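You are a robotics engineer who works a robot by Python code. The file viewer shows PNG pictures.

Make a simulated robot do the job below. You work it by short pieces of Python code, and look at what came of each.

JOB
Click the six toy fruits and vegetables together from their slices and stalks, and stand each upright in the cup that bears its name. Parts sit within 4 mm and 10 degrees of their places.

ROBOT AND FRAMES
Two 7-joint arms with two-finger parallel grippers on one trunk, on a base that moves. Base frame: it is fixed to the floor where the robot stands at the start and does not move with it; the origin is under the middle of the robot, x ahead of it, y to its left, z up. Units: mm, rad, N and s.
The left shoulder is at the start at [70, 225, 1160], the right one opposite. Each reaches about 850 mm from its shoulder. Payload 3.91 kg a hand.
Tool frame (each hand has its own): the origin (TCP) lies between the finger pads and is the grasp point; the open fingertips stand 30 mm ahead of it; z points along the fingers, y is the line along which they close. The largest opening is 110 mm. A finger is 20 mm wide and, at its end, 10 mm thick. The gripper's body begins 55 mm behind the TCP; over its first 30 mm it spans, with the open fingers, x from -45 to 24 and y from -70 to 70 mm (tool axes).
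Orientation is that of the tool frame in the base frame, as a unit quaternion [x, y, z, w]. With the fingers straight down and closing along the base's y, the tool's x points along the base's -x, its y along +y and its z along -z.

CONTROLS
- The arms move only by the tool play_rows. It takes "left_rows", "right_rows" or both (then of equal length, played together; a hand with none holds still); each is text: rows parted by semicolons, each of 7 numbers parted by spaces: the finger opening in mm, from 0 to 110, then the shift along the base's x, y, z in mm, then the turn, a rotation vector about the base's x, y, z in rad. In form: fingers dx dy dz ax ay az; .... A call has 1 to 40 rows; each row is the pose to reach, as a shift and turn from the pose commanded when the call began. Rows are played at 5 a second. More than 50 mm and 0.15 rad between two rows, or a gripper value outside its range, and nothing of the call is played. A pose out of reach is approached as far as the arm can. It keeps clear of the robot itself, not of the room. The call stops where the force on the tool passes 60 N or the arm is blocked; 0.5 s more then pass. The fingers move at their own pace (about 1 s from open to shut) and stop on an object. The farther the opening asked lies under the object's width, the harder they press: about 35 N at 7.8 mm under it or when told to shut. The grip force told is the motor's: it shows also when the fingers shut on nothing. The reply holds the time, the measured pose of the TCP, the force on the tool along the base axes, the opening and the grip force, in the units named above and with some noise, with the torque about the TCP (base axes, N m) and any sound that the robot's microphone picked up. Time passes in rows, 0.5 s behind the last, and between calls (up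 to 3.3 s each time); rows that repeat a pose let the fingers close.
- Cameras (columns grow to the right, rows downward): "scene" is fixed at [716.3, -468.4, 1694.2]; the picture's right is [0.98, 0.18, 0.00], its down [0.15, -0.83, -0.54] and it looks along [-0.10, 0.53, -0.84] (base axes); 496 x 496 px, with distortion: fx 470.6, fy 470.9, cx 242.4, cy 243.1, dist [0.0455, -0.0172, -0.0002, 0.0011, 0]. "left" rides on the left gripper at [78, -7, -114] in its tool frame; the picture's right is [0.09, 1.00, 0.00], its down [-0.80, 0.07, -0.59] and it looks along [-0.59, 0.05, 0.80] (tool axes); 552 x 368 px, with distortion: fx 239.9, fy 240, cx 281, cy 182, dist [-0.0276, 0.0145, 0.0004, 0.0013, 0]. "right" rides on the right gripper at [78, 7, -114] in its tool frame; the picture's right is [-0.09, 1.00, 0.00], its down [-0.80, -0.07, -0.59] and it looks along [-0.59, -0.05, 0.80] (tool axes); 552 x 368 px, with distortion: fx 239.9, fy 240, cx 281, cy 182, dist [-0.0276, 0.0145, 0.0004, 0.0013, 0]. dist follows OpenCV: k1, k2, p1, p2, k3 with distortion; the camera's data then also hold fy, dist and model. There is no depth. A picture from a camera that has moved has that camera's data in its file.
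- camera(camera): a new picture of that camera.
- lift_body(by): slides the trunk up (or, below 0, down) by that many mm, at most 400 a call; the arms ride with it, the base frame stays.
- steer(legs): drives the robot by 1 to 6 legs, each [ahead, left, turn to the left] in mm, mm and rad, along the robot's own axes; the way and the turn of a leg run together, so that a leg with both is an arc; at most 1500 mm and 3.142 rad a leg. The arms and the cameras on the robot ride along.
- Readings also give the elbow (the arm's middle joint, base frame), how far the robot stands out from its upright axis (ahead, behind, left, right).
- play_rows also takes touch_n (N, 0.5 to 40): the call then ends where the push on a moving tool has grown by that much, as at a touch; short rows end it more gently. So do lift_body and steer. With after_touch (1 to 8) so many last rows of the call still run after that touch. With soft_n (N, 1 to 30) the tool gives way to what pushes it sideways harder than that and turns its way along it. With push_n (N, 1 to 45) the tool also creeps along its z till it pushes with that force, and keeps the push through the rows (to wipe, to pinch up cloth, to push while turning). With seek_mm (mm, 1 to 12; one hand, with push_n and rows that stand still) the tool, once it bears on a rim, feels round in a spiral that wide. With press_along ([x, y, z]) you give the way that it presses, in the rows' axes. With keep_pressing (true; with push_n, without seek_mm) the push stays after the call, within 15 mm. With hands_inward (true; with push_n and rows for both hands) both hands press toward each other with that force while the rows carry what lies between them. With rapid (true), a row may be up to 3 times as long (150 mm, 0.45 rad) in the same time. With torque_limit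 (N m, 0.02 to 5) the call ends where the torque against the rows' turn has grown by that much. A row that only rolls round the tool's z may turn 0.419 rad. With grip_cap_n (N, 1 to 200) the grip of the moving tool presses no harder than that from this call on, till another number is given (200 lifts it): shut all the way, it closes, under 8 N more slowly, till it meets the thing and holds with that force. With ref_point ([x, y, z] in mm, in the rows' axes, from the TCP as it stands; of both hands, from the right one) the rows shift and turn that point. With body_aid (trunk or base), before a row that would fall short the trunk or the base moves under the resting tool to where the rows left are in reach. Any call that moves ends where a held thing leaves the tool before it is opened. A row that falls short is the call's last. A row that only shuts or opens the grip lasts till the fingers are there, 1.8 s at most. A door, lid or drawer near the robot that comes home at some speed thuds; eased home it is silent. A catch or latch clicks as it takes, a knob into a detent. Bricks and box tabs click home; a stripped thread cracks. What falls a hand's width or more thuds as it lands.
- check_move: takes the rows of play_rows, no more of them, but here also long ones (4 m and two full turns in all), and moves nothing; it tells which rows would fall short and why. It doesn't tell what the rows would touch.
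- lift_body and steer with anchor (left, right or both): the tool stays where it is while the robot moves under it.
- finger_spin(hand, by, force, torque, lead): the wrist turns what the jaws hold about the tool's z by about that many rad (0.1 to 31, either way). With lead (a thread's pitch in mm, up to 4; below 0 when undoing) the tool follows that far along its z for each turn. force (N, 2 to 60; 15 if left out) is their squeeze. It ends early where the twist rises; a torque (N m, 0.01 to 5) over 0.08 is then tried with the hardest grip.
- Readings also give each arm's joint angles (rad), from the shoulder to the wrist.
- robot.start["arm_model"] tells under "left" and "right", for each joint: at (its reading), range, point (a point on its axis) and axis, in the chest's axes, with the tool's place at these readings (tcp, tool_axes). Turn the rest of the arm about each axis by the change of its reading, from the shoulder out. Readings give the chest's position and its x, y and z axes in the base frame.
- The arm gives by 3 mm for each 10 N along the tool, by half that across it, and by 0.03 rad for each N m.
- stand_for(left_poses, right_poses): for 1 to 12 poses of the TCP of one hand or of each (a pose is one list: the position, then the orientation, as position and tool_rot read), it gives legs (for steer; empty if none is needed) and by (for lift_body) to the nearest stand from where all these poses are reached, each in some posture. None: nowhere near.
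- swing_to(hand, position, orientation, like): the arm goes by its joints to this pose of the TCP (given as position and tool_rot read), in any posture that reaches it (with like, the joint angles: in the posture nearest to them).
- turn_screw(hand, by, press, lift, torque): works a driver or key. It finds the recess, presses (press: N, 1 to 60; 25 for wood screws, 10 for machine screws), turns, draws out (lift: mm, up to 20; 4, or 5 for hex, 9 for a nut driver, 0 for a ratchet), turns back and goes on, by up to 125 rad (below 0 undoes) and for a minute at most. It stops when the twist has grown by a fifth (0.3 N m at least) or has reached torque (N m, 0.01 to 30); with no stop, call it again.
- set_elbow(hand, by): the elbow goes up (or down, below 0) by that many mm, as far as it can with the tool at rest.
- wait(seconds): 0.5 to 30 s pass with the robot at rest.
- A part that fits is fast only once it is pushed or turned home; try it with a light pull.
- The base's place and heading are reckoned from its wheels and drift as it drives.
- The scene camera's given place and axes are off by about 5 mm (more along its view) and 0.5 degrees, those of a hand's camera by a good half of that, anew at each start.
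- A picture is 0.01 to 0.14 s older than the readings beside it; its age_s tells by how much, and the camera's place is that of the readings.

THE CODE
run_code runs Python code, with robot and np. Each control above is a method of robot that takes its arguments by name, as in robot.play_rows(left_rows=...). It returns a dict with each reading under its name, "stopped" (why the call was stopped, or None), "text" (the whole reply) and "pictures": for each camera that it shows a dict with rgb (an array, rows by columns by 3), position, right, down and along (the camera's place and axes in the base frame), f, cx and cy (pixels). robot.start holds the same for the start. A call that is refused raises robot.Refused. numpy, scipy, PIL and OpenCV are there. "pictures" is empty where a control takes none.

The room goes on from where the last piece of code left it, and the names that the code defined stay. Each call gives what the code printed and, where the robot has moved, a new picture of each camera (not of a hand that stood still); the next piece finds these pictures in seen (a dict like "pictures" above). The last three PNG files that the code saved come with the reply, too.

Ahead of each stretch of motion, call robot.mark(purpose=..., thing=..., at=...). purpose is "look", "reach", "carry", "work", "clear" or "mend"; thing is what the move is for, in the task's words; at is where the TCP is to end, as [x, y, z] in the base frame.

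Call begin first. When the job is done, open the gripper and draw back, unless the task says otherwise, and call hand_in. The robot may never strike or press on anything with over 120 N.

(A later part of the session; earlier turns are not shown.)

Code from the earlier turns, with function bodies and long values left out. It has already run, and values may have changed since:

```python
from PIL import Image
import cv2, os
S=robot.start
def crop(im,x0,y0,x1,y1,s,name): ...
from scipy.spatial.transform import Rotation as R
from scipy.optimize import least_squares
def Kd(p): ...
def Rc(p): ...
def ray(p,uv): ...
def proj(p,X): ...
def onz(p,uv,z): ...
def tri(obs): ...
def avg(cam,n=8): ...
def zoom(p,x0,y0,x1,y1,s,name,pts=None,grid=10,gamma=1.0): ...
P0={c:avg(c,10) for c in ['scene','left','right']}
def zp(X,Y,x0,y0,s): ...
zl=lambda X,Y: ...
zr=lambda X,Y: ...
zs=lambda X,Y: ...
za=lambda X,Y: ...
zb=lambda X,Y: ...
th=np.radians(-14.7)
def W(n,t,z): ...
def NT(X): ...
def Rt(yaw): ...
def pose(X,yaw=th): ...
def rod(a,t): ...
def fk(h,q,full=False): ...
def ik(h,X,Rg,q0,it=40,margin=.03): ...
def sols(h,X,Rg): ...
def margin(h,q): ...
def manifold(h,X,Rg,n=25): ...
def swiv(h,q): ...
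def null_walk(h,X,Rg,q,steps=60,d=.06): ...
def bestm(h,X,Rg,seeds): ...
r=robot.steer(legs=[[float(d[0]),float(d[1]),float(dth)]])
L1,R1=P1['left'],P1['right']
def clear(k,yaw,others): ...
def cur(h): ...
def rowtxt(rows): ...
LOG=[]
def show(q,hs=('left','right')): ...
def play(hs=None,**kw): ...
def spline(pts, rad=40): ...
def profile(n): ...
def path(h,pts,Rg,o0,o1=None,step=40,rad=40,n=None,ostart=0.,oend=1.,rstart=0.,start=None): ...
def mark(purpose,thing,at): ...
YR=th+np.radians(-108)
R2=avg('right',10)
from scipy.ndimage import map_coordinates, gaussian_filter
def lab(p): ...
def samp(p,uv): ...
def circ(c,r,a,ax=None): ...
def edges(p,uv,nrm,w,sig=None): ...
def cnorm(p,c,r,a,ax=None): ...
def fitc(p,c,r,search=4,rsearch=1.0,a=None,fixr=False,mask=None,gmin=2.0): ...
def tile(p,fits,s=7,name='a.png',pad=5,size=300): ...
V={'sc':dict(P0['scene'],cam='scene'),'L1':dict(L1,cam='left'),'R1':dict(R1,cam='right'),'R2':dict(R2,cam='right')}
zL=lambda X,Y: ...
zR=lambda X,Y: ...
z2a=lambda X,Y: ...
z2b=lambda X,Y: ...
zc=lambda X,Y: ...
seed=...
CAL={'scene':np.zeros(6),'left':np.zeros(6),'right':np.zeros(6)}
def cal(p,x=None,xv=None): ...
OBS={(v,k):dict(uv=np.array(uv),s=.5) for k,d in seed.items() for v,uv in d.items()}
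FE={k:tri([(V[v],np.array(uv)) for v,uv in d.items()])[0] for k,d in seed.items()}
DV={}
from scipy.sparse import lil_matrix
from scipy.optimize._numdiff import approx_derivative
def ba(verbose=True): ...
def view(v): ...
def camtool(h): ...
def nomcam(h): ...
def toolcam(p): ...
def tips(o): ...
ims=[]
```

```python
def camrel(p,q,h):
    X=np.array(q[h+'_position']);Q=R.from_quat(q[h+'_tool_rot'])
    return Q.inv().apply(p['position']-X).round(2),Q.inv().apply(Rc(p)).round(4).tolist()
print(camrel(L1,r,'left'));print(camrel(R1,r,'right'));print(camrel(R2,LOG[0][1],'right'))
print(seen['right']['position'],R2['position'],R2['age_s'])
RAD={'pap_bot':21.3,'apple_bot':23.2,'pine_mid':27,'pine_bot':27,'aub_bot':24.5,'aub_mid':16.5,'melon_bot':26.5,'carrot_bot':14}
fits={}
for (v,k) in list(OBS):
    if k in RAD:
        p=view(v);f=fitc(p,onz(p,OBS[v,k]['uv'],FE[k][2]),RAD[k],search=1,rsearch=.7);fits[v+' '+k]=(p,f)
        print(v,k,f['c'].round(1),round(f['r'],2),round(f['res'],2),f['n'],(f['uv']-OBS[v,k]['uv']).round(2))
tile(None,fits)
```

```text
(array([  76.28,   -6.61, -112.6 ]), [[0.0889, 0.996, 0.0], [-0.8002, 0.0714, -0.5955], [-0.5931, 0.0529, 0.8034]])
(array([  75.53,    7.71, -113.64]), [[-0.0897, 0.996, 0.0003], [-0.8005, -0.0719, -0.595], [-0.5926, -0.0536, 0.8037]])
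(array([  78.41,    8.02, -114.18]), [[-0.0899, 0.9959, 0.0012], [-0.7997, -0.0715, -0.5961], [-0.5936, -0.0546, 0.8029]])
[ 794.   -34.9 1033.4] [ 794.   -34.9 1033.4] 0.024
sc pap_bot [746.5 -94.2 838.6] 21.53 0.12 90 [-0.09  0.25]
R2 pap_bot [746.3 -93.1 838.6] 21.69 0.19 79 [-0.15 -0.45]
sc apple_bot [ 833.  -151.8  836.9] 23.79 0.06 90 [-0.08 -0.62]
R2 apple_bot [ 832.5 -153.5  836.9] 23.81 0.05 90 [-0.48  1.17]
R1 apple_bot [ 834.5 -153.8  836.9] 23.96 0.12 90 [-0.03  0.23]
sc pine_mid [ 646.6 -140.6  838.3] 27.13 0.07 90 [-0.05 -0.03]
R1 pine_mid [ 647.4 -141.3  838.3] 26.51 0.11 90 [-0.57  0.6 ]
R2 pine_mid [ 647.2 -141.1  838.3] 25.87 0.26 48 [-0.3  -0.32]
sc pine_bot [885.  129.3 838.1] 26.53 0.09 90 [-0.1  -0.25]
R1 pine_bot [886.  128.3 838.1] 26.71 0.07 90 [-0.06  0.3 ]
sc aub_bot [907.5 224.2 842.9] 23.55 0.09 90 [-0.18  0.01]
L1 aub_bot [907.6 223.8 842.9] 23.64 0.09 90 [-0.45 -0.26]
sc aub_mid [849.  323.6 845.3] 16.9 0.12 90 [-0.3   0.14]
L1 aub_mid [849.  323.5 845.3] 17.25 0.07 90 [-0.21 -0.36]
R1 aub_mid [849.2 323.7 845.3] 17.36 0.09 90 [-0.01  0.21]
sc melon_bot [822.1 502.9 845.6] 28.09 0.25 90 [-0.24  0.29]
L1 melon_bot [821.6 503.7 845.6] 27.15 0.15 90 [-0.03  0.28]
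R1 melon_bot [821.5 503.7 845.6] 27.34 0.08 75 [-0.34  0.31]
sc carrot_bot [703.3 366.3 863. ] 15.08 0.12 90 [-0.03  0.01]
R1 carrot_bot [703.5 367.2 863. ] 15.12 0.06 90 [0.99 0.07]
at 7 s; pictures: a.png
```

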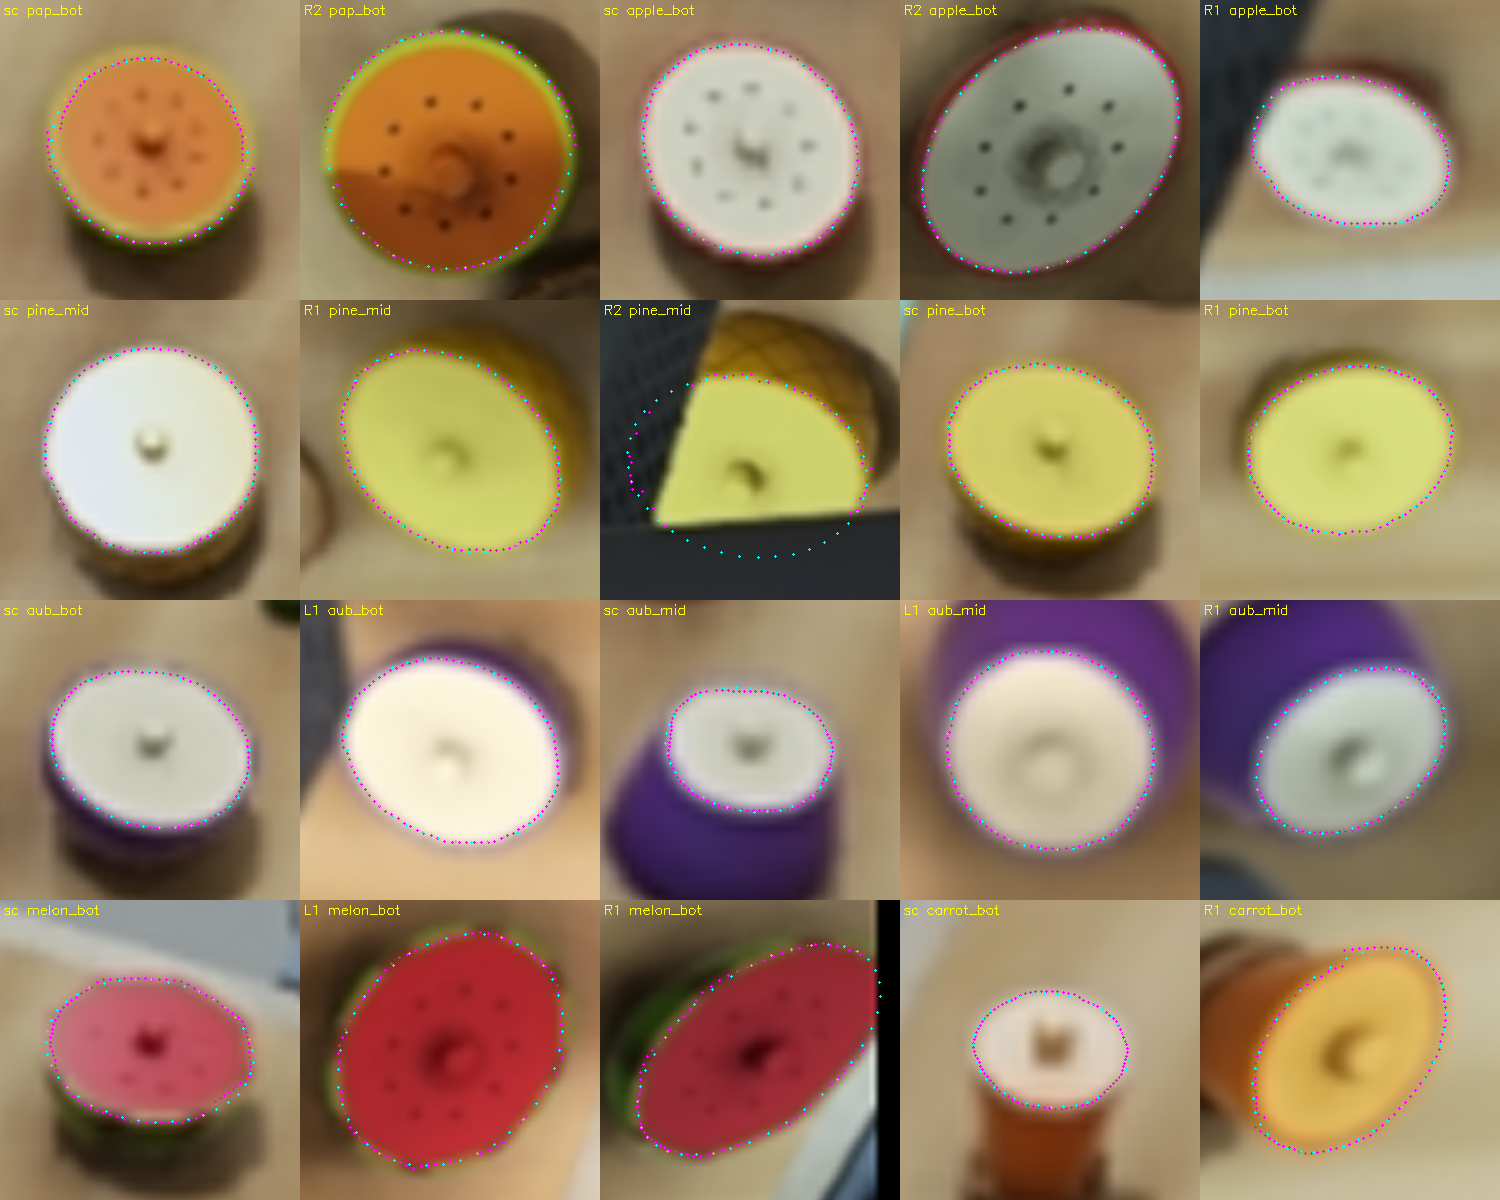

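```python
EV={'vec':None}
def edges(p,uv,nrm,w,sig=None):
    s=np.arange(-w-.3,w+.31,.15)
    I=samp(p,uv[:,None]+nrm[:,None]*s[None,:,None]);dI=np.gradient(I,axis=1)/.15
    G=np.linalg.norm(dI,axis=2) if EV['vec'] is None else np.maximum(dI@np.array(EV['vec'],float),0)
    Gw=G*np.exp(-.5*(s/(sig or w))**2)
    pk=(G[:,1:-1]>=G[:,:-2])&(G[:,1:-1]>G[:,2:]);sc_=np.where(pk,Gw[:,1:-1],-1);j=sc_.argmax(1)+1;i=np.arange(len(uv))
    a,b,c=G[i,j-1],G[i,j],G[i,j+1];off=s[j]+.15*.5*(a-c)/np.minimum(a-2*b+c,-1e-9)
    ok=sc_.max(1)>0
    H,Wd=p['rgb'].shape[:2];ok&=(uv[:,0]>2)&(uv[:,0]<Wd-3)&(uv[:,1]>2)&(uv[:,1]<H-3)
    return uv+nrm*np.clip(off,-w-.3,w+.3)[:,None],np.where(ok,b,0)
def fitc(p,c,r,search=4,rsearch=1.0,a=None,fixr=False,mask=None,gmin=2.0,vec=None):
    EV['vec']=vec
    c=np.array(c,float);a=np.linspace(0,2*np.pi,90,endpoint=False) if a is None else a
    mm=np.linalg.norm(c-p['position'])/p['f']
    if search>0:
        l=lab(p);gx=cv2.Sobel(l,cv2.CV_32F,1,0)/8;gy=cv2.Sobel(l,cv2.CV_32F,0,1)/8;best=(-1,)
        for dr in np.arange(-rsearch,rsearch+.01,.5*mm) if rsearch>0 else [0]:
            uv,n=cnorm(p,c,r+dr,a);ds=np.arange(-search,search+.01,.5);D=np.array(np.meshgrid(ds,ds)).reshape(2,-1).T
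            U=(uv[None]+D[:,None]).astype(np.float32)
            gg=cv2.remap(gx,U[...,0],U[...,1],cv2.INTER_LINEAR)*n[None,:,0,None]+cv2.remap(gy,U[...,0],U[...,1],cv2.INTER_LINEAR)*n[None,:,1,None]
            sc_=np.sqrt(np.linalg.norm(gg,axis=2) if vec is None else np.maximum(gg@np.array(vec,float),0)).mean(1)
            if sc_.max()>best[0]:best=(sc_.max(),D[sc_.argmax()],dr)
        c=onz(p,proj(p,c)+best[1],c[2]);r=r+best[2]
    for w in (1.5,1.1,.9):
        uv,n=cnorm(p,c,r,a);e,g=edges(p,uv,n,w);ok=g>gmin
        if mask is not None: ok&=mask(e)
        wt=np.sqrt(np.minimum(g[ok]/np.median(g[ok]),1));E=onz(p,e[ok],c[2])
        f=lambda x:wt*(np.linalg.norm(E[:,:2]-x[:2],axis=1)-(r if fixr else x[2]))/mm
        s=least_squares(f,[c[0],c[1],r],loss='cauchy',f_scale=.25);c[:2]=s.x[:2]
        if not fixr:r=s.x[2]
    EV['vec']=None
    return dict(c=c,r=r,e=e[ok],res=np.median(np.abs(s.fun)),n=int(ok.sum()),uv=proj(p,c),ang=r/np.linalg.norm(c-p['position']))
VEC={'pap_bot':[0,-1,0],'pap_mid':[0,-1,0],'melon_bot':[0,-1,0]}
RAD.update(pap_bot=20.8,apple_bot=23.8,aub_bot=23.6,aub_mid=17.2,melon_bot=27.2,carrot_bot=15.1,pine_mid=26.6,pine_bot=26.6)
def addc(v,k,s=.2,search=1,**kw):
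    p=view(v);c=onz(p,OBS[v,k]['uv'],FE[k][2]) if (v,k) in OBS else FE[k]
    f=fitc(p,c,RAD[k],search=search,rsearch=.5,vec=VEC.get(k),**kw);OBS[v,k]=dict(uv=f['uv'],s=s,ang=f['ang'])
    print(v,k,f['c'].round(1),round(f['r'],2),round(f['res'],2),f['n']);fits[v+' '+k]=(p,f);return f
fits={}
for (v,k) in list(OBS):
    if k in RAD and (v,k) not in [('R2','pine_mid'),('R1','apple_bot')]: addc(v,k)
def nomcam(h):
    sg=1 if h=='right' else -1
    al=np.array([-78,-7*sg,105.8]);rt=np.array([-7*sg,78,0.]);al/=np.linalg.norm(al);rt/=np.linalg.norm(rt)
    return np.array([78,7.*sg,-114]),np.array([rt,np.cross(al,rt),al])
def hand(p):
    pos,M=nomcam(p['cam']);Q=R.from_matrix(Rc(p).T@M);return p['position']-Q.apply(pos),Q
TIP={'right':[(np.array([[196.5,140.3],[204,164.5],[368.1,124.9],[365,151.]]),110.1),(np.array([[226.2,137.3],[231.9,162.3],[336.3,127.6],[335.6,154.]]),69.)],
     'left':[(np.array([[193.5,124.7],[196.3,151.],[369.7,140.3],[362,165.]]),110.2)]}
def tipres(h,x):
    tc=cal(toolcam(dict(P0[h],cam=h)),x);out=[]
    for uv,o in TIP[h]:
        P=np.array([[x_,s*(o/2+1),30] for s in (-1,1) for x_ in (9.6,-9.6)]);d=proj(tc,P)-uv
        out+=[d[:,0].mean()/.25,d[:,1].mean()/.5,(d[2:,1].mean()-d[:2,1].mean())/.5,(d[2:,0].mean()-d[:2,0].mean())/2.5]
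    return np.array(out)
def ba(verbose=True):
    ks=sorted({k for v,k in OBS});vs=sorted({v for v,k in OBS if v!='sc'});cams=['scene','left','right']
    byv={v:[k for vv,k in OBS if vv==v] for v in vs+['sc']}
    x0=np.r_[np.concatenate([CAL[c] for c in cams]),np.concatenate([DV.get(v,np.zeros(6)) for v in vs]),np.concatenate([FE[k] for k in ks])]
    o1=18+6*len(vs);ki={k:i for i,k in enumerate(ks)}
    def f(x,sp=None):
        F=x[o1:].reshape(-1,3);out=[x[:6]/[6,6,10,10,10,10],x[6:18]/np.tile([3,3,3,5,5,5],2),x[18:o1]/np.tile([.15,.15,.15,.7,.7,.7],len(vs))]
        row=o1
        if sp is not None:
            for i in range(o1):sp[i,i]=1
        for v,kk in byv.items():
            ci=cams.index(V[v]['cam']);vi=vs.index(v) if v!='sc' else None
            p=cal(V[v],x[6*ci:6*ci+6],None if vi is None else x[18+6*vi:24+6*vi])
            uv=proj(p,F[[ki[k] for k in kk]]).reshape(-1,2)
            out.append(((uv-[OBS[v,k]['uv'] for k in kk])/np.array([OBS[v,k]['s'] for k in kk])[:,None]).ravel())
            if sp is not None:
                for k in kk:
                    sp[row:row+2,6*ci:6*ci+6]=1;sp[row:row+2,o1+3*ki[k]:o1+3*ki[k]+3]=1
                    if vi is not None: sp[row:row+2,18+6*vi:24+6*vi]=1
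                    row+=2
        for ci,h in ((1,'left'),(2,'right')):
            t=tipres(h,x[6*ci:6*ci+6]);out.append(t)
            if sp is not None: sp[row:row+len(t),6*ci:6*ci+6]=1;row+=len(t)
        return np.concatenate(out)
    sp=lil_matrix((len(f(x0)),len(x0)));f(x0,sp)
    s=least_squares(f,x0,jac=lambda x:approx_derivative(f,x,sparsity=sp,abs_step=1e-3,method='2-point').toarray(),loss='soft_l1',f_scale=1.5,max_nfev=30)
    x=s.x;sd=np.sqrt(np.diag(np.linalg.pinv(s.jac.T@s.jac)))
    for i,c in enumerate(cams):CAL[c]=x[6*i:6*i+6];print(c,CAL[c].round(2),'+-',sd[6*i:6*i+6].round(2),tipres(c,CAL[c]).round(1) if i else '')
    for i,v in enumerate(vs):DV[v]=x[18+6*i:24+6*i]
    for k in ks:FE[k]=x[o1+3*ki[k]:o1+3*ki[k]+3]
    if verbose:
        for k in (ks if verbose is True or verbose==2 else verbose): print(k,FE[k].round(1),sd[o1+3*ki[k]:o1+3*ki[k]+3].round(1),{v:tuple((proj(view(v),FE[k])-OBS[v,k]['uv']).round(1).tolist()) for v,kk in OBS if kk==k} if verbose is not True else '')
ba(list(RAD)+['cup_pap','cup_apple','i_pap','ring1','d1'])
print(hand(V['R2'])[0])
p=view('R2');f=fitc(p,FE['pap_bot'],23.3,search=0);print(f['c'],f['r'])
```

```text
sc pap_bot [746.4 -92.3 838.6] 19.63 0.05 90
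R2 pap_bot [745.5 -94.1 838.6] 20.52 0.05 90
sc apple_bot [ 833.  -151.8  836.9] 23.79 0.06 90
R2 apple_bot [ 832.5 -153.5  836.9] 23.81 0.05 90
sc pine_mid [ 646.6 -140.6  838.3] 27.13 0.07 90
R1 pine_mid [ 647.4 -141.3  838.3] 26.51 0.11 90
sc pine_bot [885.  129.3 838.1] 26.53 0.09 90
R1 pine_bot [886.  128.3 838.1] 26.71 0.07 90
sc aub_bot [907.5 224.2 842.9] 23.55 0.09 90
L1 aub_bot [907.6 223.8 842.9] 23.64 0.09 90
sc aub_mid [849.  323.6 845.3] 16.9 0.12 90
L1 aub_mid [849.  323.5 845.3] 17.25 0.07 90
R1 aub_mid [849.2 323.7 845.3] 17.36 0.09 90
sc melon_bot [822.2 504.2 845.6] 26.68 0.09 90
L1 melon_bot [821.6 503.7 845.6] 27.15 0.14 90
R1 melon_bot [821.3 503.5 845.6] 27.17 0.07 75
sc carrot_bot [703.3 366.3 863. ] 15.08 0.12 90
R1 carrot_bot [703.5 367.2 863. ] 15.12 0.06 90
scene [ 3.   -2.84 -0.23  3.21 -3.42 -2.58] +- [3.85 2.93 2.73 2.89 3.98 2.84] 
left [-0.97  0.96  5.49 -0.36  3.12 -3.89] +- [0.55 0.64 1.39 3.4  2.89 2.03] [-0.  -0.  -0.9 -0.2]
right [-0.68  1.06  1.76 -3.19 -0.05  4.69] +- [0.35 0.46 1.06 2.44 1.71 1.71] [ 0.3  0.1  0.5  0.1 -0.1 -0.1 -0.  -0.5]
pap_bot [747.  -93.8 838. ] [0.4 0.5 1.4] {'sc': (-0.0, -0.0), 'R2': (0.0, -0.0)}
apple_bot [ 833.5 -153.2  835.5] [0.5 0.7 1.4] {'sc': (-0.1, -0.0), 'R2': (0.0, -0.0), 'R1': (-0.1, 0.0)}
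pine_mid [ 647.2 -141.4  835.9] [0.6 0.6 1.3] {'sc': (0.1, 0.1), 'R1': (-0.1, 0.0), 'R2': (-0.8, -0.1)}
pine_bot [886.2 128.6 835.9] [0.7 0.7 1.8] {'sc': (0.0, -0.0), 'R1': (-0.0, -0.0)}
aub_bot [909.1 224.6 839.3] [0.8 0.8 1.7] {'sc': (0.0, -0.0), 'L1': (-0.0, -0.0)}
aub_mid [850.4 324.7 841.6] [0.8 0.7 1.8] {'sc': (0.0, -0.1), 'L1': (0.0, 0.0), 'R1': (-0.1, -0.0)}
melon_bot [823.3 506.1 840.7] [1.1 1.5 2.5] {'sc': (-0.2, 0.1), 'L1': (0.0, 0.0), 'R1': (0.1, 0.1)}
carrot_bot [704.4 369.1 858.2] [0.9 1.1 2.3] {'sc': (0.1, -0.1), 'R1': (-0.1, -0.1)}
cup_pap [669.4  59.3 826.3] [0.9 0.9 2.3] {'sc': (-0.3, 0.1), 'R1': (0.2, 0.2)}
cup_apple [694.1 155.5 823.1] [0.7 0.7 1.7] {'sc': (-0.3, 0.0), 'R1': (0.1, -0.2), 'L1': (-0.1, 0.2)}
i_pap [635.6 104.3 817.3] [0.8 0.9 2.4] {'sc': (0.1, -0.0), 'R1': (-0.0, -0.0)}
ring1 [598.5 -36.3 816. ] [0.8 0.5 1.4] {'sc': (-0.1, -0.4), 'R1': (0.0, -0.0), 'R2': (0.2, 0.0)}
d1 [626.1  11.  822.4] [0.7 0.6 1.4] {'sc': (-0.1, -0.9), 'R1': (0.4, -0.0), 'R2': (0.2, 0.2)}
[745.34254454 -96.63078929 919.59858665]
[747.06313529 -93.78488363 838.01648081] 22.591792527607645
at 7 s; pictures: none, as the robot has not moved
```

```python
def now(h):
    p=dict(robot.camera(camera=h)['pictures'][h],cam=h);return hand(p)
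def snap(h,name,n=6):
    p=avg(h,n);p['cam']=h;V[name]=p;return view(name)
def grab(h,g,yaw,o,oshut=0,thing='',**kw):
    st=now(h);rows=path(h,[g],Rt(yaw),o,step=22,start=st)
    mark('reach',thing,g)
    rows+=[[oshut,*rows[-1][1:]]]
    q=play(**{h+'_rows':rowtxt(rows)},**kw);X,Q=now(h);print('aim',np.round(g,1),'got',X.round(1));return q
g=FE['pap_bot']+[0,0,21]
q=grab('right',g,YR,66,thing='papaya bottom slice')
p=snap('right','R3');zoom(p,200,90,370,220,7,'a.png')
```

```text
right t 10.3 pos [745.0, -92.8, 859.5] yaw -108.2 tilt [-0.003 -0.004] F [-0.9, 0.0, 0.5] T [0.01, -0.03, -0.03] open 42.7 grip 34.2 q [1.92, 0.614, -2.208, 1.587, -1.138, 0.271, -1.892]
   stopped: None | chest z 1156.0 | ["right joints allow a turn about the tool's z of: [5.061, -1.222]"]
aim [747.  -93.8 859. ] got [745.3 -92.8 859. ]
at 10 s; pictures: scene, right, a.png
```

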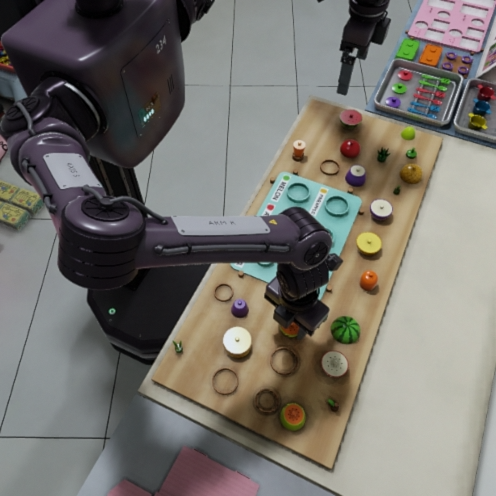

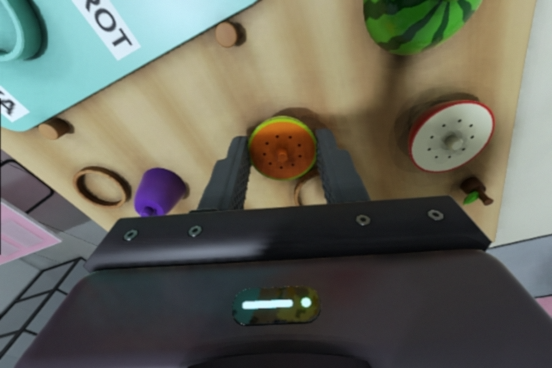

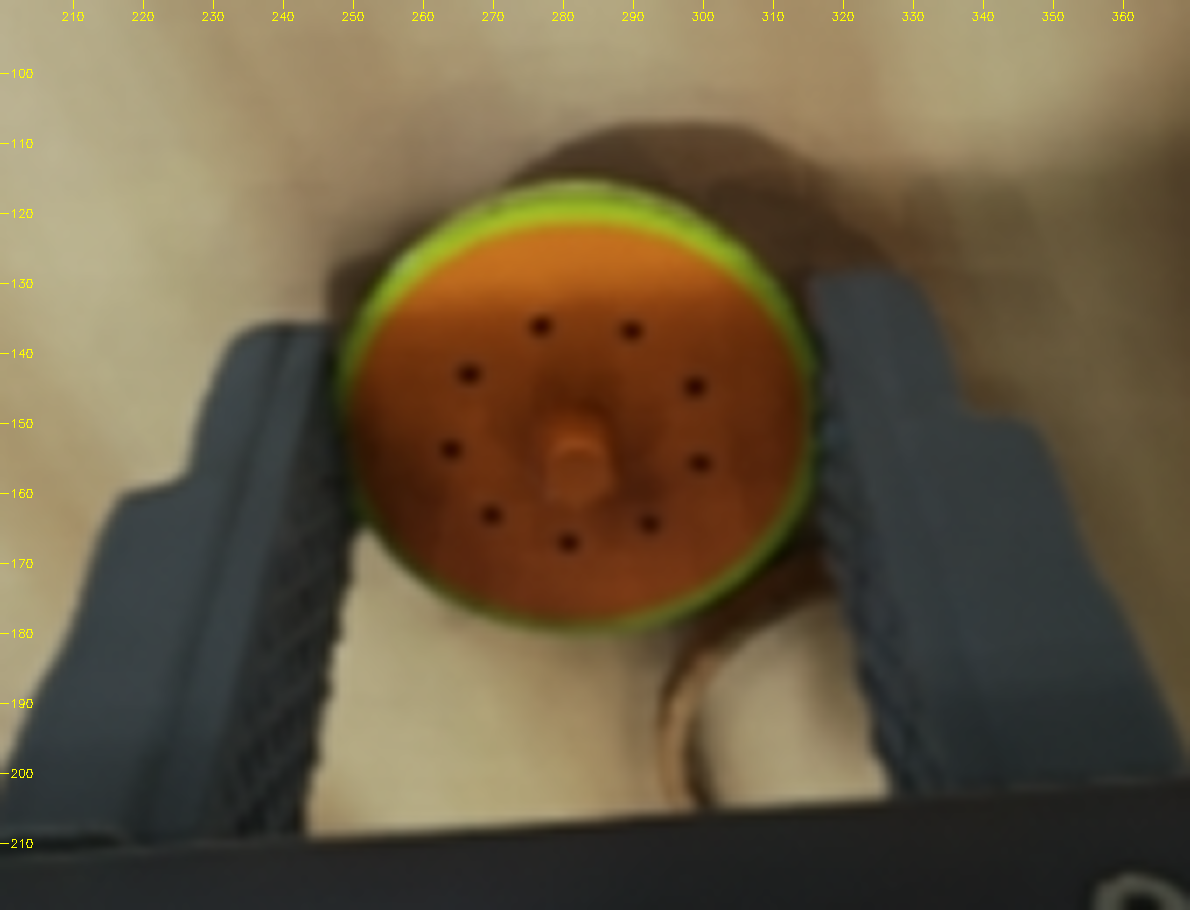

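```python
fits={}
RAD['pap_bot']=20.5
p=view('R3');f=fitc(p,FE['pap_bot'],20.5,search=3,vec=VEC['pap_bot']);fits['held']=(p,f);print(f['c'],f['r'],f['res'])
X,Q=hand(V['R3']);print('in tool',Q.inv().apply(f['c']-X))
addc('R3','apple_bot',search=2)
RAD.update({f'd{i}':6. for i in range(1,9)})
for v,k in [('R2','d1'),('R2','d2'),('R2','d3'),('R3','d1'),('R3','d2')]: addc(v,k,s=.3,search=2)
ba(['apple_bot','pap_bot','d1','d2','d3','cup_pap'])
p=view('R3');f=fitc(p,FE['pap_bot'],20.5,search=3,vec=VEC['pap_bot']);print(f['c'],f['r'],'in tool',Q.inv().apply(f['c']-X))
tile(None,fits)
```

```text
[745.63687727 -92.60598482 838.01648081] 20.581309987499782 0.07910682674826808
in tool [ 0.38440257  0.11214827 20.96065195]
R3 apple_bot [ 834.2 -152.7  835.5] 23.76 0.06 90
R2 d1 [625.   10.9 822.4] 5.8 0.08 90
R2 d2 [760.  -24.4 819.7] 5.64 0.1 90
R2 d3 [596.7  66.8 822.2] 5.67 0.11 90
R3 d1 [625.1  11.3 822.4] 5.85 0.12 86
R3 d2 [760.2 -23.7 819.7] 5.65 0.08 89
scene [ 3.78 -2.94 -0.19  2.93 -4.2  -2.54] +- [3.82 2.88 2.48 2.86 3.92 2.78] 
left [-1.1   1.04  5.85  0.67  3.78 -3.8 ] +- [0.52 0.63 1.38 3.3  2.69 1.92] [-0.   0.  -0.8 -0.1]
right [-0.71  1.26  2.35 -1.66  0.12  4.58] +- [0.34 0.43 1.   2.17 1.69 1.67] [ 0.3  0.   0.4  0.3 -0.  -0.2 -0.1 -0.4]
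apple_bot [ 833.7 -153.1  835. ] [0.4 0.7 1.2] {'sc': (-0.1, -0.0), 'R2': (0.2, -0.1), 'R1': (-0.1, 0.1), 'R3': (-0.1, 0.1)}
pap_bot [747.1 -93.8 837.5] [0.4 0.5 1.3] {'sc': (-0.0, -0.0), 'R2': (0.0, -0.0)}
d1 [625.9  10.6 823. ] [0.7 0.5 1.1] {'sc': (-0.2, -1.0), 'R1': (0.0, 0.1), 'R2': (0.1, 0.1), 'R3': (0.0, -0.0)}
d2 [759.9 -24.1 819.3] [0.4 0.4 1.6] {'sc': (-0.4, -0.0), 'R1': (0.6, -0.1), 'R2': (-0.3, -0.0), 'L1': (0.2, 0.9), 'R3': (0.1, 0.1)}
d3 [597.1  66.8 822. ] [0.7 0.6 1.1] {'sc': (-0.2, -0.3), 'R1': (-0.8, 0.0), 'R2': (0.0, -0.1)}
cup_pap [669.4  59.4 825.8] [0.9 0.9 2.2] {'sc': (-0.3, 0.1), 'R1': (0.2, 0.2)}
[745.2736826  -92.98466959 837.54497706] 20.572862960186576 in tool [-1.29209716e-01  9.43492998e-03  2.14331778e+01]
at 10 s; pictures: a.png
```

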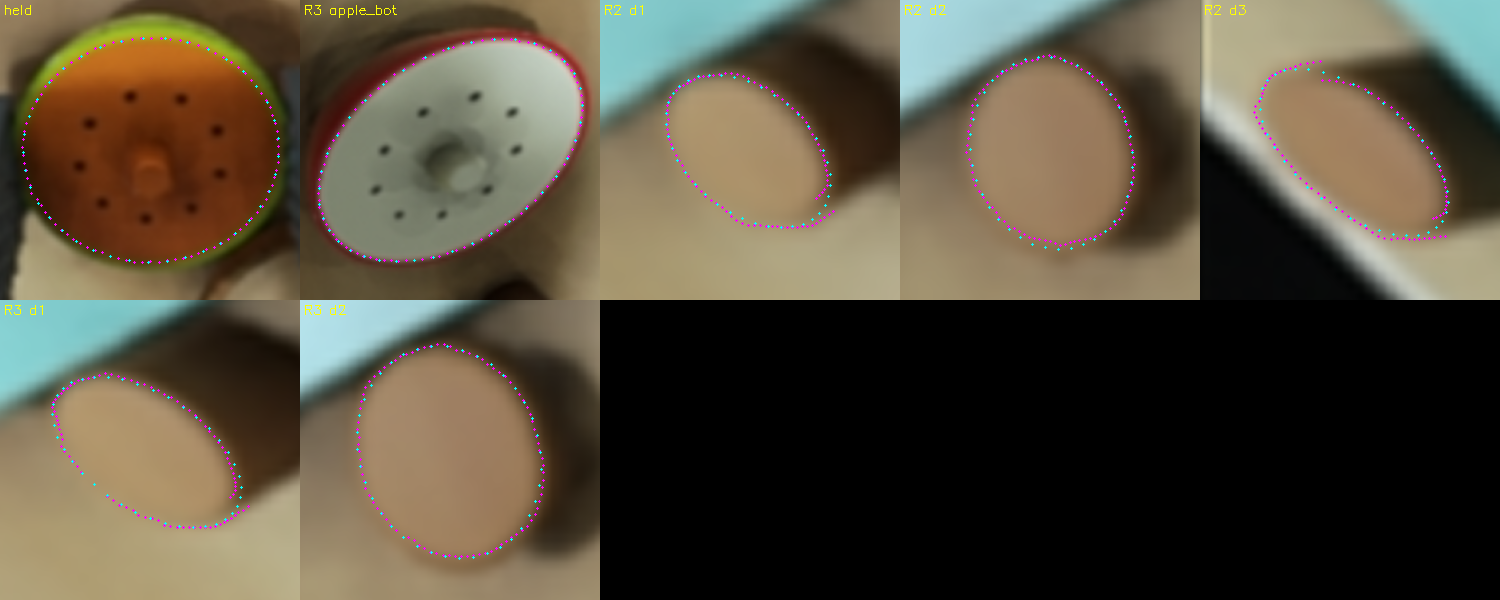

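```python
def carry(h,g,yaw,thing,zc=None,o=0,rad=35,purpose='carry',**kw):
    st=now(h);X=st[0];zc=max(g[2]+12,X[2]+30) if zc is None else zc
    pts=[np.r_[X[:2],zc],np.r_[g[:2],zc],g] if zc>g[2]+1 else [np.r_[X[:2],zc],g]
    rows=path(h,pts,Rt(yaw),o,rad=rad,start=st,rstart=.12,**kw)
    mark(purpose,thing,g)
    q=play(**{h+'_rows':rowtxt(rows)});X,Q=now(h);print('aim',np.round(g,1),'got',X.round(1));return q
g=np.r_[FE['cup_pap'][:2],893]
q=carry('right',g,YR,'papaya bottom slice',zc=905,step=35)
p=snap('right','R4');zoom(p,60,0,500,220,3.4,'a.png',grid=20,pts=proj(p,np.array(list(FE.values()))))
```

```text
right t 12.3 pos [667.6, 58.9, 893.1] yaw -108.1 tilt [-0.004 -0.   ] F [-0.9, -0.3, 0.0] T [0.01, 0.03, 0.0] open 42.7 grip 34.4 q [1.941, 0.503, -1.99, 1.986, -1.227, 0.199, -1.379]
   stopped: None | chest z 1157.5 | ["right joints allow a turn about the tool's z of: [4.363, -1.745]"]
aim [669.4  59.4 893. ] got [668.7  60.1 892.7]
Traceback (most recent call last):
  File "code25", line 10, in <module>
    p=snap('right','R4');zoom(p,60,0,500,220,3.4,'a.png',grid=20,pts=proj(p,np.array(list(FE.values()))))
                         ~~~~^^^^^^^^^^^^^^^^^^^^^^^^^^^^^^^^^^^^^^^^^^^^^^^^^^^^^^^^^^^^^^^^^^^^^^^^^^^^
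  File "code2", line 47, in zoom
    cv2.circle(c,(int(round((q[0]-x0+.5)*s-.5)),int(round((q[1]-y0+.5)*s-.5))),1,(255,0,255),-1)
    ~~~~~~~~~~^^^^^^^^^^^^^^^^^^^^^^^^^^^^^^^^^^^^^^^^^^^^^^^^^^^^^^^^^^^^^^^^^^^^^^^^^^^^^^^^^^
cv2.error: OpenCV(4.12.0) :-1: error: (-5:Bad argument) in function 'circle'
> Overload resolution failed:
>  - Can't parse 'center'. Sequence item with index 0 has a wrong type
>  - Can't parse 'center'. Sequence item with index 0 has a wrong type
at 12 s; pictures: scene, right
```

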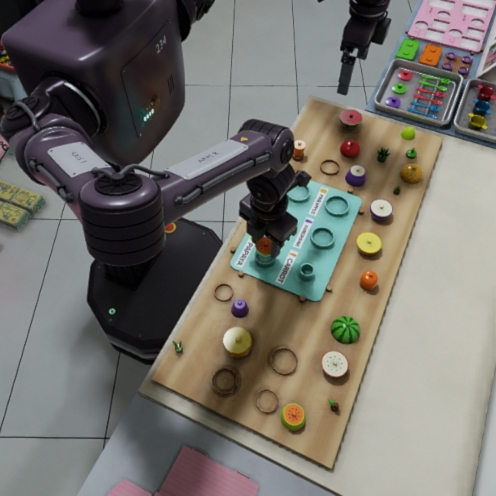

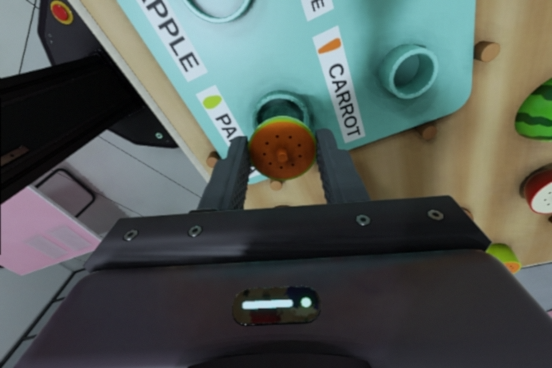

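```python
_zoom=zoom
def zoom(p,x0,y0,x1,y1,s,name,pts=None,grid=10,gamma=1.0):
    if pts is not None:
        pts=np.reshape(pts,(-1,2));pts=pts[np.all(np.abs(pts)<2000,axis=1)]
    return _zoom(p,x0,y0,x1,y1,s,name,pts,grid,gamma)
A90=np.linspace(0,2*np.pi,90,endpoint=False)
p=view('R4')
pts=np.vstack([circ(FE['cup_pap'],21,A90),circ(FE['cup_carrot'],13.5,A90),circ(FE['cup_apple'],22.5,A90),np.array(list(FE.values()))])
zoom(p,170,0,510,200,4.4,'a.png',grid=20,pts=proj(p,pts))
```

```text
at 12 s; pictures: a.png
```

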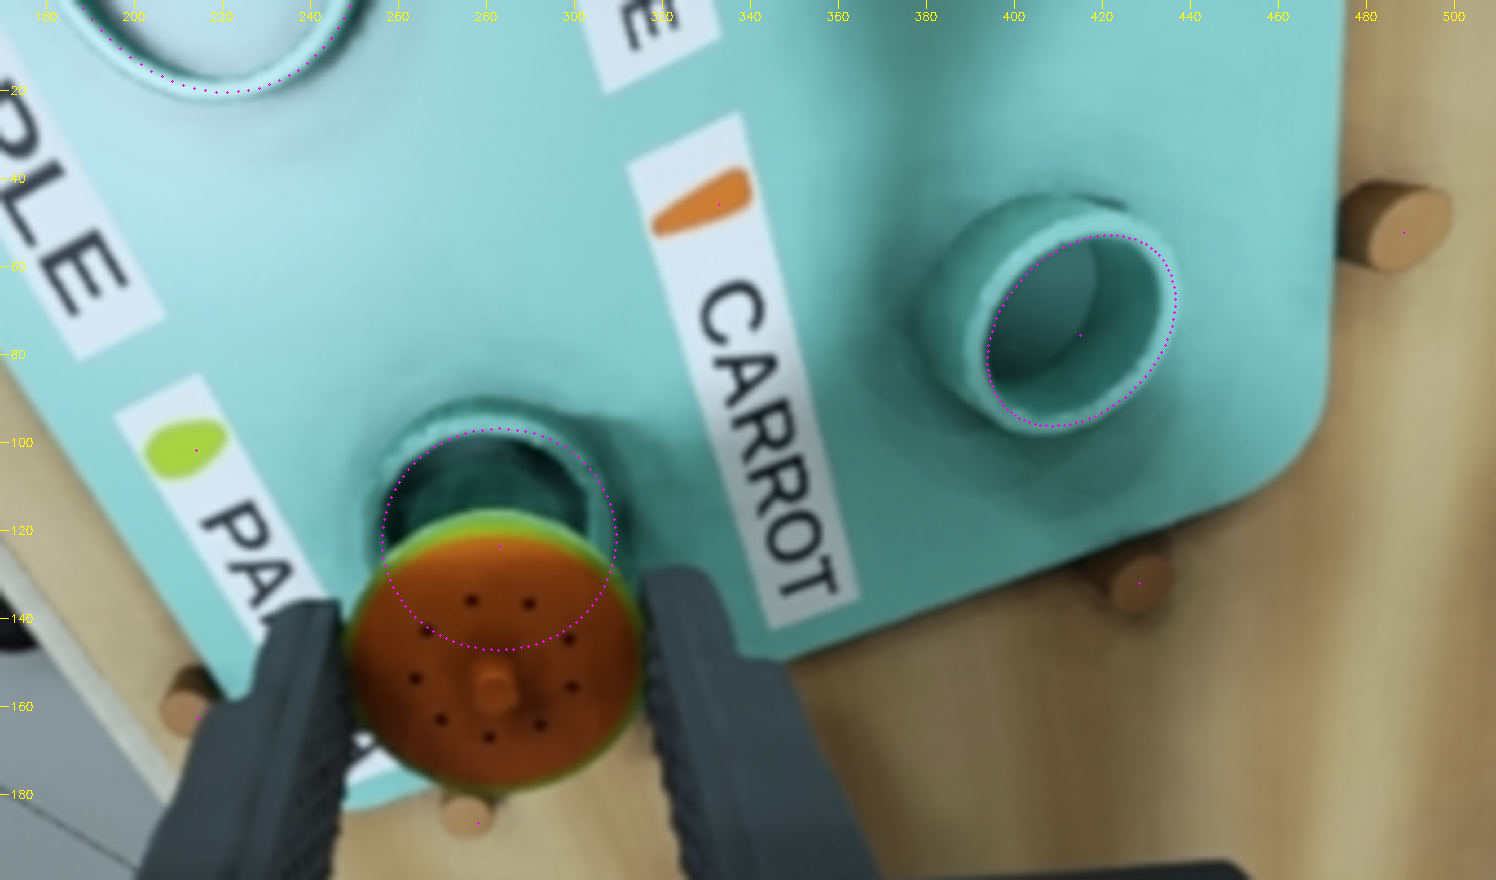

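```python
fits={}
RAD.update({f'd{i}':5.7 for i in range(1,9)})
for k in ['d2','d4']: addc('R4',k,s=.3,search=3)
z4=lambda X,Y:zp(X,Y,170,0,4.4)
OBS['R4','d1']=dict(uv=z4(467,813),s=.6);OBS['R4','d3']=dict(uv=z4(186,709),s=.7)
def icon(v,k,rad=11):
    p=view(v);c=proj(p,FE[k]);l=lab(p);H,Wd=l.shape[:2];yy,xx=np.mgrid[:H,:Wd]
    Pw=onz(p,np.c_[xx.ravel(),yy.ravel()][(np.hypot(xx-c[0],yy-c[1])<30).ravel()],FE[k][2]);m=np.hypot(xx-c[0],yy-c[1])<30
    near=np.linalg.norm(Pw-FE[k],axis=1)<rad
    col=l[m];ref=samp(p,c[None])[0];
    white=np.array([0,0]);w=np.clip((col[:,1:]@ref[1:])/(ref[1:]@ref[1:]),0,1);w=np.where(near&(w>.15),np.clip((w-.15)/.7,0,1),0)
    d=np.linalg.norm(Pw-p['position'],axis=1);al=(Pw-p['position'])@p['along'];w=w*al**3
    X=(Pw*w[:,None]).sum(0)/w.sum();uv=proj(p,X);print(v,k,X.round(1),(uv-c).round(1));OBS[v,k]=dict(uv=uv,s=.3)
for v,k in [('R4','i_pap'),('R4','i_car'),('sc','i_pap'),('R1','i_pap'),('sc','i_car'),('R1','i_car'),('L1','i_car')]: icon(v,k,13)
p=view('R4')
f=fitc(p,FE['cup_carrot'],12.2,search=4,rsearch=1,vec=[1,0,0]);fits['cc']=(p,f);print(f['c'],f['r'],f['res']);OBS['R4','cup_carrot']=dict(uv=f['uv'],s=.3)
X,Q=hand(V['R4']);ax=np.arctan2(*Q.apply([1,0,0])[[1,0]])
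f=fitc(p,FE['cup_pap'],19,search=4,rsearch=1,vec=[1,0,0],a=ax+np.linspace(-1.35,1.35,60));fits['cp']=(p,f);print(f['c'],f['r'],f['res']);OBS['R4','cup_pap']=dict(uv=f['uv'],s=.4)
ba(['d1','d2','d3','d4','cup_pap','cup_carrot','i_pap','i_car','apple_bot']);print({k:v.round(2) for k,v in DV.items()})
tile(None,fits)
```

```text
R4 d2 [760.6 -24.7 819.3] 5.88 0.12 90
R4 d4 [813.6  10.1 819. ] 6.0 0.09 90
R4 i_pap [634.1 105.8 816.8] [-2.6 -0.3]
R4 i_car [727.9  81.2 815.9] [-3.  -0.2]
sc i_pap [635.3 104.5 816.8] [-0.1 -0.1]
R1 i_pap [635.3 104.4 816.8] [-0.  -0.2]
sc i_car [729.3  80.4 815.9] [-0.  -0.2]
R1 i_car [729.8  79.4 815.9] [-0.2  0.2]
L1 i_car [729.6  79.8 815.9] [0.  0.2]
[761.16036948  37.59937814 836.88509564] 12.615001198422231 0.0699235653647109
[668.10923223  61.81638703 825.830443  ] 19.092825342618223 0.09361066190613726
scene [ 7.07 -2.53 -2.99  4.43 -7.88 -1.55] +- [3.73 2.86 2.19 2.82 3.75 2.72] 
left [-1.08  1.1   4.97  0.27  3.72 -3.13] +- [0.45 0.6  1.34 3.08 2.3  1.77] [-0.2  0.1 -1.2 -0.4]
right [-0.76  1.48  1.9  -0.54  0.44  6.8 ] +- [0.33 0.4  0.93 1.99 1.62 1.38] [-0.1  0.1 -0.2  0.1 -0.4 -0.1 -0.5 -0.5]
d1 [624.9  11.6 821.6] [0.6 0.4 1. ] {'sc': (-0.4, -0.7), 'R1': (0.0, -0.4), 'R2': (-0.0, 0.1), 'R3': (0.1, -0.3), 'R4': (0.7, 1.0)}
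d2 [760.5 -24.  821.1] [0.3 0.4 1. ] {'sc': (0.1, -0.1), 'R1': (0.5, 0.9), 'R2': (-0.2, -0.0), 'L1': (0.0, 1.9), 'R3': (0.1, 0.1), 'R4': (-0.1, -0.1)}
d3 [596.1  68.2 820.5] [0.7 0.5 1. ] {'sc': (-0.2, -0.1), 'R1': (-0.6, -0.6), 'R2': (-0.0, -0.2), 'R4': (0.7, 0.6)}
d4 [813.1  10.7 821.2] [0.6 0.7 1.4] {'sc': (0.4, 0.0), 'L1': (-0.6, 0.6), 'R1': (0.0, 1.0), 'R4': (-0.2, -0.1)}
cup_pap [668.4  61.2 825.4] [0.5 0.6 1.5] {'sc': (-0.5, -0.2), 'R1': (0.6, -0.4), 'R4': (0.2, 0.1)}
cup_carrot [761.5  37.2 837.5] [0.4 0.7 1.4] {'sc': (0.0, -0.2), 'R1': (0.4, 0.4), 'L1': (0.6, -0.3), 'R4': (0.0, 0.1)}
i_pap [634.8 105.6 817.4] [0.5 0.4 1.1] {'sc': (0.1, -0.1), 'R1': (0.1, -0.1), 'R4': (0.1, 0.0)}
i_car [728.5  80.9 817. ] [0.4 0.5 1.2] {'sc': (-0.1, -0.1), 'R1': (0.2, -0.3), 'L1': (-0.0, -0.5), 'R4': (0.4, -0.0)}
apple_bot [ 833.8 -153.   835.5] [0.4 0.7 1.1] {'sc': (-0.1, -0.0), 'R2': (0.2, -0.1), 'R1': (-0.2, 0.7), 'R3': (-0.1, 0.1)}
{'L1': array([ 0.02, -0.01, -0.  ,  0.03,  0.13,  0.11]), 'R1': array([ 0.02,  0.01, -0.05, -0.09,  0.44, -0.21]), 'R2': array([-0.08, -0.13, -0.16,  0.89, -0.39, -0.06]), 'R3': array([-0.04,  0.03,  0.15, -0.18, -0.32,  0.45]), 'R4': array([ 0.22,  0.09,  0.06, -0.48,  0.59,  0.07])}
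at 12 s; pictures: a.png
```

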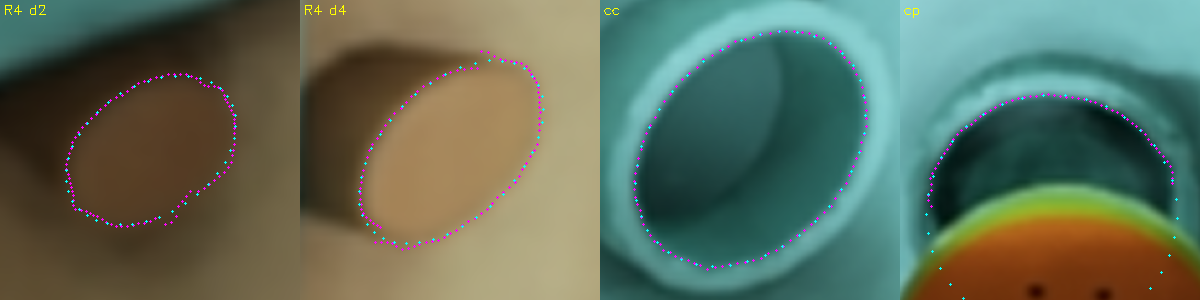

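```python
for kk in [('L1','d2'),('R1','d2'),('R1','d4'),('R1','apple_bot')]: OBS[kk]['s']=1.5
import inspect
PV=np.array([.5,.5,.5,1.2,1.2,1.2])
def ba(verbose=True):
    ks=sorted({k for v,k in OBS});vs=sorted({v for v,k in OBS if v!='sc'});cams=['scene','left','right']
    byv={v:[k for vv,k in OBS if vv==v] for v in vs+['sc']}
    x0=np.r_[np.concatenate([CAL[c] for c in cams]),np.concatenate([DV.get(v,np.zeros(6)) for v in vs]),np.concatenate([FE[k] for k in ks])]
    o1=18+6*len(vs);ki={k:i for i,k in enumerate(ks)}
    def f(x,sp=None):
        F=x[o1:].reshape(-1,3);out=[x[:6]/[6,6,10,10,10,10],x[6:18]/np.tile([3,3,3,5,5,5],2),x[18:o1]/np.tile(PV,len(vs))]
        row=o1
        if sp is not None:
            for i in range(o1):sp[i,i]=1
        for v,kk in byv.items():
            ci=cams.index(V[v]['cam']);vi=vs.index(v) if v!='sc' else None
            p=cal(V[v],x[6*ci:6*ci+6],None if vi is None else x[18+6*vi:24+6*vi])
            uv=proj(p,F[[ki[k] for k in kk]]).reshape(-1,2)
            out.append(((uv-[OBS[v,k]['uv'] for k in kk])/np.array([OBS[v,k]['s'] for k in kk])[:,None]).ravel())
            if sp is not None:
                for k in kk:
                    sp[row:row+2,6*ci:6*ci+6]=1;sp[row:row+2,o1+3*ki[k]:o1+3*ki[k]+3]=1
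                    if vi is not None: sp[row:row+2,18+6*vi:24+6*vi]=1
                    row+=2
        for ci,h in ((1,'left'),(2,'right')):
            t=tipres(h,x[6*ci:6*ci+6]);out.append(t)
            if sp is not None: sp[row:row+len(t),6*ci:6*ci+6]=1;row+=len(t)
        return np.concatenate(out)
    sp=lil_matrix((len(f(x0)),len(x0)));f(x0,sp)
    s=least_squares(f,x0,jac=lambda x:approx_derivative(f,x,sparsity=sp,abs_step=1e-3,method='2-point').toarray(),loss='soft_l1',f_scale=1.5,max_nfev=30)
    x=s.x;sd=np.sqrt(np.diag(np.linalg.pinv(s.jac.T@s.jac)))
    for i,c in enumerate(cams):CAL[c]=x[6*i:6*i+6];print(c,CAL[c].round(2),'+-',sd[6*i:6*i+6].round(2),tipres(c,CAL[c]).round(1) if i else '')
    for i,v in enumerate(vs):DV[v]=x[18+6*i:24+6*i]
    for k in ks:FE[k]=x[o1+3*ki[k]:o1+3*ki[k]+3]
    if verbose:
        for k in (ks if verbose is True or verbose==2 else verbose): print(k,FE[k].round(1),sd[o1+3*ki[k]:o1+3*ki[k]+3].round(1),{v:tuple((proj(view(v),FE[k])-OBS[v,k]['uv']).round(1).tolist()) for v,kk in OBS if kk==k} if verbose is not True else '')
ba(['cup_pap','pap_bot','i_pap']);print({k:v.round(2).tolist() for k,v in DV.items()})
def hview(v):
    # hand pose that goes with the adjusted view
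    p=cal(V[v],np.zeros(6),DV.get(v));return hand(p)
p=view('R4');X,Q=hview('R4')
f=fitc(p,X+Q.apply([0,0,21.4]),20.5,search=2,vec=VEC['pap_bot']);print('held',f['c'],f['r'],Q.inv().apply(f['c']-X))
d=FE['cup_pap'][:2]-f['c'][:2];print(d)
st=now('right');rv=(Rt(YR)*st[1].inv()).as_rotvec()
rows=[[0,*d,-5,*rv]]+[[0,*d,-z,*rv] for z in (10,15,20,24,27,30,33,36)]
mark('carry','papaya bottom slice',st[0]+[*d,-30])
q=play(right_rows=rowtxt(rows),touch_n=2.5);print(now('right')[0])
```

```text
scene [ 4.97 -2.9  -1.61  4.06 -5.58 -2.97] +- [3.86 3.03 2.6  3.   3.94 2.93] 
left [-0.78  1.06  4.61 -0.5   2.11 -4.02] +- [0.56 0.66 1.44 3.53 2.94 2.07] [-0.1  0.  -1.  -0.6]
right [-0.83  1.19  1.61 -2.44  0.66  6.39] +- [0.41 0.5  1.03 2.7  2.16 1.7 ] [ 0.1  0.2  0.  -0.  -0.2 -0.1 -0.3 -0.6]
cup_pap [668.9  60.7 826.1] [0.6 0.7 1.6] {'sc': (-0.4, -0.0), 'R1': (0.4, -0.1), 'R4': (0.1, 0.0)}
pap_bot [747.2 -93.1 838.1] [0.5 0.6 1.4] {'sc': (0.1, 0.0), 'R2': (-0.0, 0.0)}
i_pap [635.1 105.  817.8] [0.6 0.6 1.3] {'sc': (0.1, 0.1), 'R1': (-0.1, 0.1), 'R4': (-0.1, -0.0)}
{'L1': [0.17, -0.01, -0.01, -0.0, 0.25, 0.23], 'R1': [-0.04, -0.04, -0.14, 0.04, 0.39, -0.38], 'R2': [-0.29, -0.4, -0.31, 0.45, -0.13, 0.08], 'R3': [-0.17, -0.01, 0.26, -0.01, -0.52, 0.81], 'R4': [1.05, 0.45, 0.2, -0.56, 0.42, -0.05]}
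held [669.40542123  59.16548908 871.45556507] 20.68781132264135 [ 0.22539912  0.04369553 21.39953474]
[-0.54867857  1.49407362]
right t 14.6 pos [668.1, 60.2, 864.0] yaw -108.2 tilt [ 0.007 -0.001] F [-0.3, -0.1, 0.0] T [0.02, -0.03, 0.02] open 42.7 grip 34.5 q [1.876, 0.483, -2.035, 1.967, -1.171, 0.12, -1.384]
   stopped: stopped in row 9 (right hand): the force on the tool changed by as much as was asked; the commanded pose now lies on the row's line, as far along as the tool got | chest z 1161.8 | ["right joints allow a turn about the tool's z of: [4.363, -1.745]", "stopped in row 9 (right hand): the force on the tool changed by as much as was asked; the commanded pose now lies on the row's line, as far along as the tool got"]
[669.52161692  60.86286633 862.71447396]
at 15 s; pictures: scene, right
```

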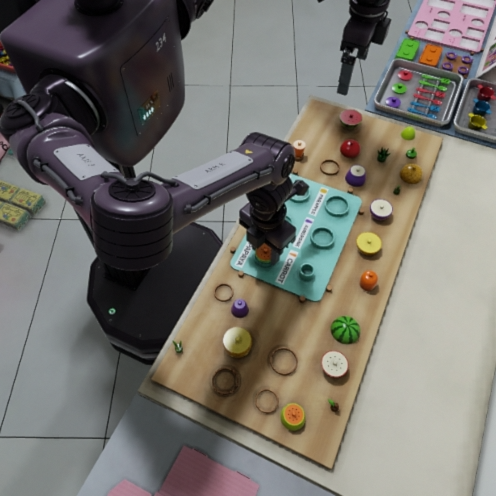

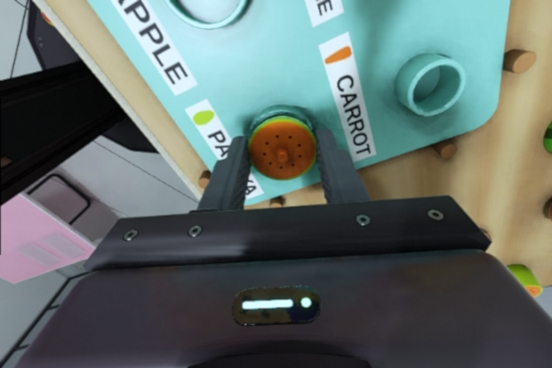

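```python
p=snap('right','R5');X,Q=hand(V['R5']);print('tilt',Q.apply([0,0,1]).round(4))
f=fitc(p,X+Q.apply([0,0,21.4]),20.5,search=2,vec=VEC['pap_bot']);print('held',f['c'],f['r'],Q.inv().apply(f['c']-X))
zoom(p,200,80,370,200,7,'a.png')
def leave(h,orel,g,yaw,onext,thing_old,thing_new,zc=None,rad=35,up=None):
    # open, rise and flow on to hover over the next part
    st=now(h);X=st[0]
    mark('clear',thing_old,X)
    play(**{h+'_rows':rowtxt([[orel,0,0,0,0,0,0]])})
    zc=max(g[2]+8,X[2]+50) if zc is None else zc
    pts=[np.r_[X[:2],zc],np.r_[g[:2],zc],g] if zc>g[2]+1 else [np.r_[X[:2],zc],g]
    rows=path(h,pts,Rt(yaw),orel,rad=rad,start=st,rstart=.12)
    for rw in rows:
        if np.hypot(rw[1],rw[2])>25 and abs(onext-orel)>3.5: rw[0]=onext
    mark('reach',thing_new,g)
    q=play(**{h+'_rows':rowtxt(rows)});X,Q=now(h);print('aim',np.round(g,1),'got',X.round(1),'tilt',Q.apply([0,0,1])[:2].round(4));return q
q=leave('right',64,FE['apple_bot']+[0,0,72],th+np.radians(-105),68,'papaya bottom slice','apple bottom slice')
p=snap('right','R6');zoom(p,130,0,430,210,5,'b.png')
```

```text
tilt [ 0.0071  0.0024 -1.    ]
held [669.81310804  60.97920232 841.31507013] 20.7043454914037 [ 0.13036108  0.08297666 21.40114731]
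right t 15.4 pos [668.3, 60.2, 863.7] yaw -108.2 tilt [0.004 0.   ] F [-0.9, -0.2, -0.7] T [-0.01, 0.0, 0.01] open 63.7 grip 0.0 q [1.876, 0.482, -2.037, 1.963, -1.171, 0.122, -1.386]
   stopped: None | chest z 1161.8 | ["right joints allow a turn about the tool's z of: [4.363, -1.745]"]
right t 17.9 pos [831.8, -154.6, 908.5] yaw -105.0 tilt [-0.002 -0.001] F [-0.5, 0.5, 0.6] T [0.0, -0.02, 0.0] open 67.9 grip 0.1 q [1.89, 0.389, -2.281, 1.019, -1.21, 0.548, -2.258]
   stopped: None | chest z 1162.2 | ["right joints allow a turn about the tool's z of: [5.411, -0.873]"]
aim [ 833.8 -152.6  907.8] got [ 832.  -154.3  908. ] tilt [-0.0016 -0.0002]
at 18 s; pictures: scene, right, a.png, b.png
```

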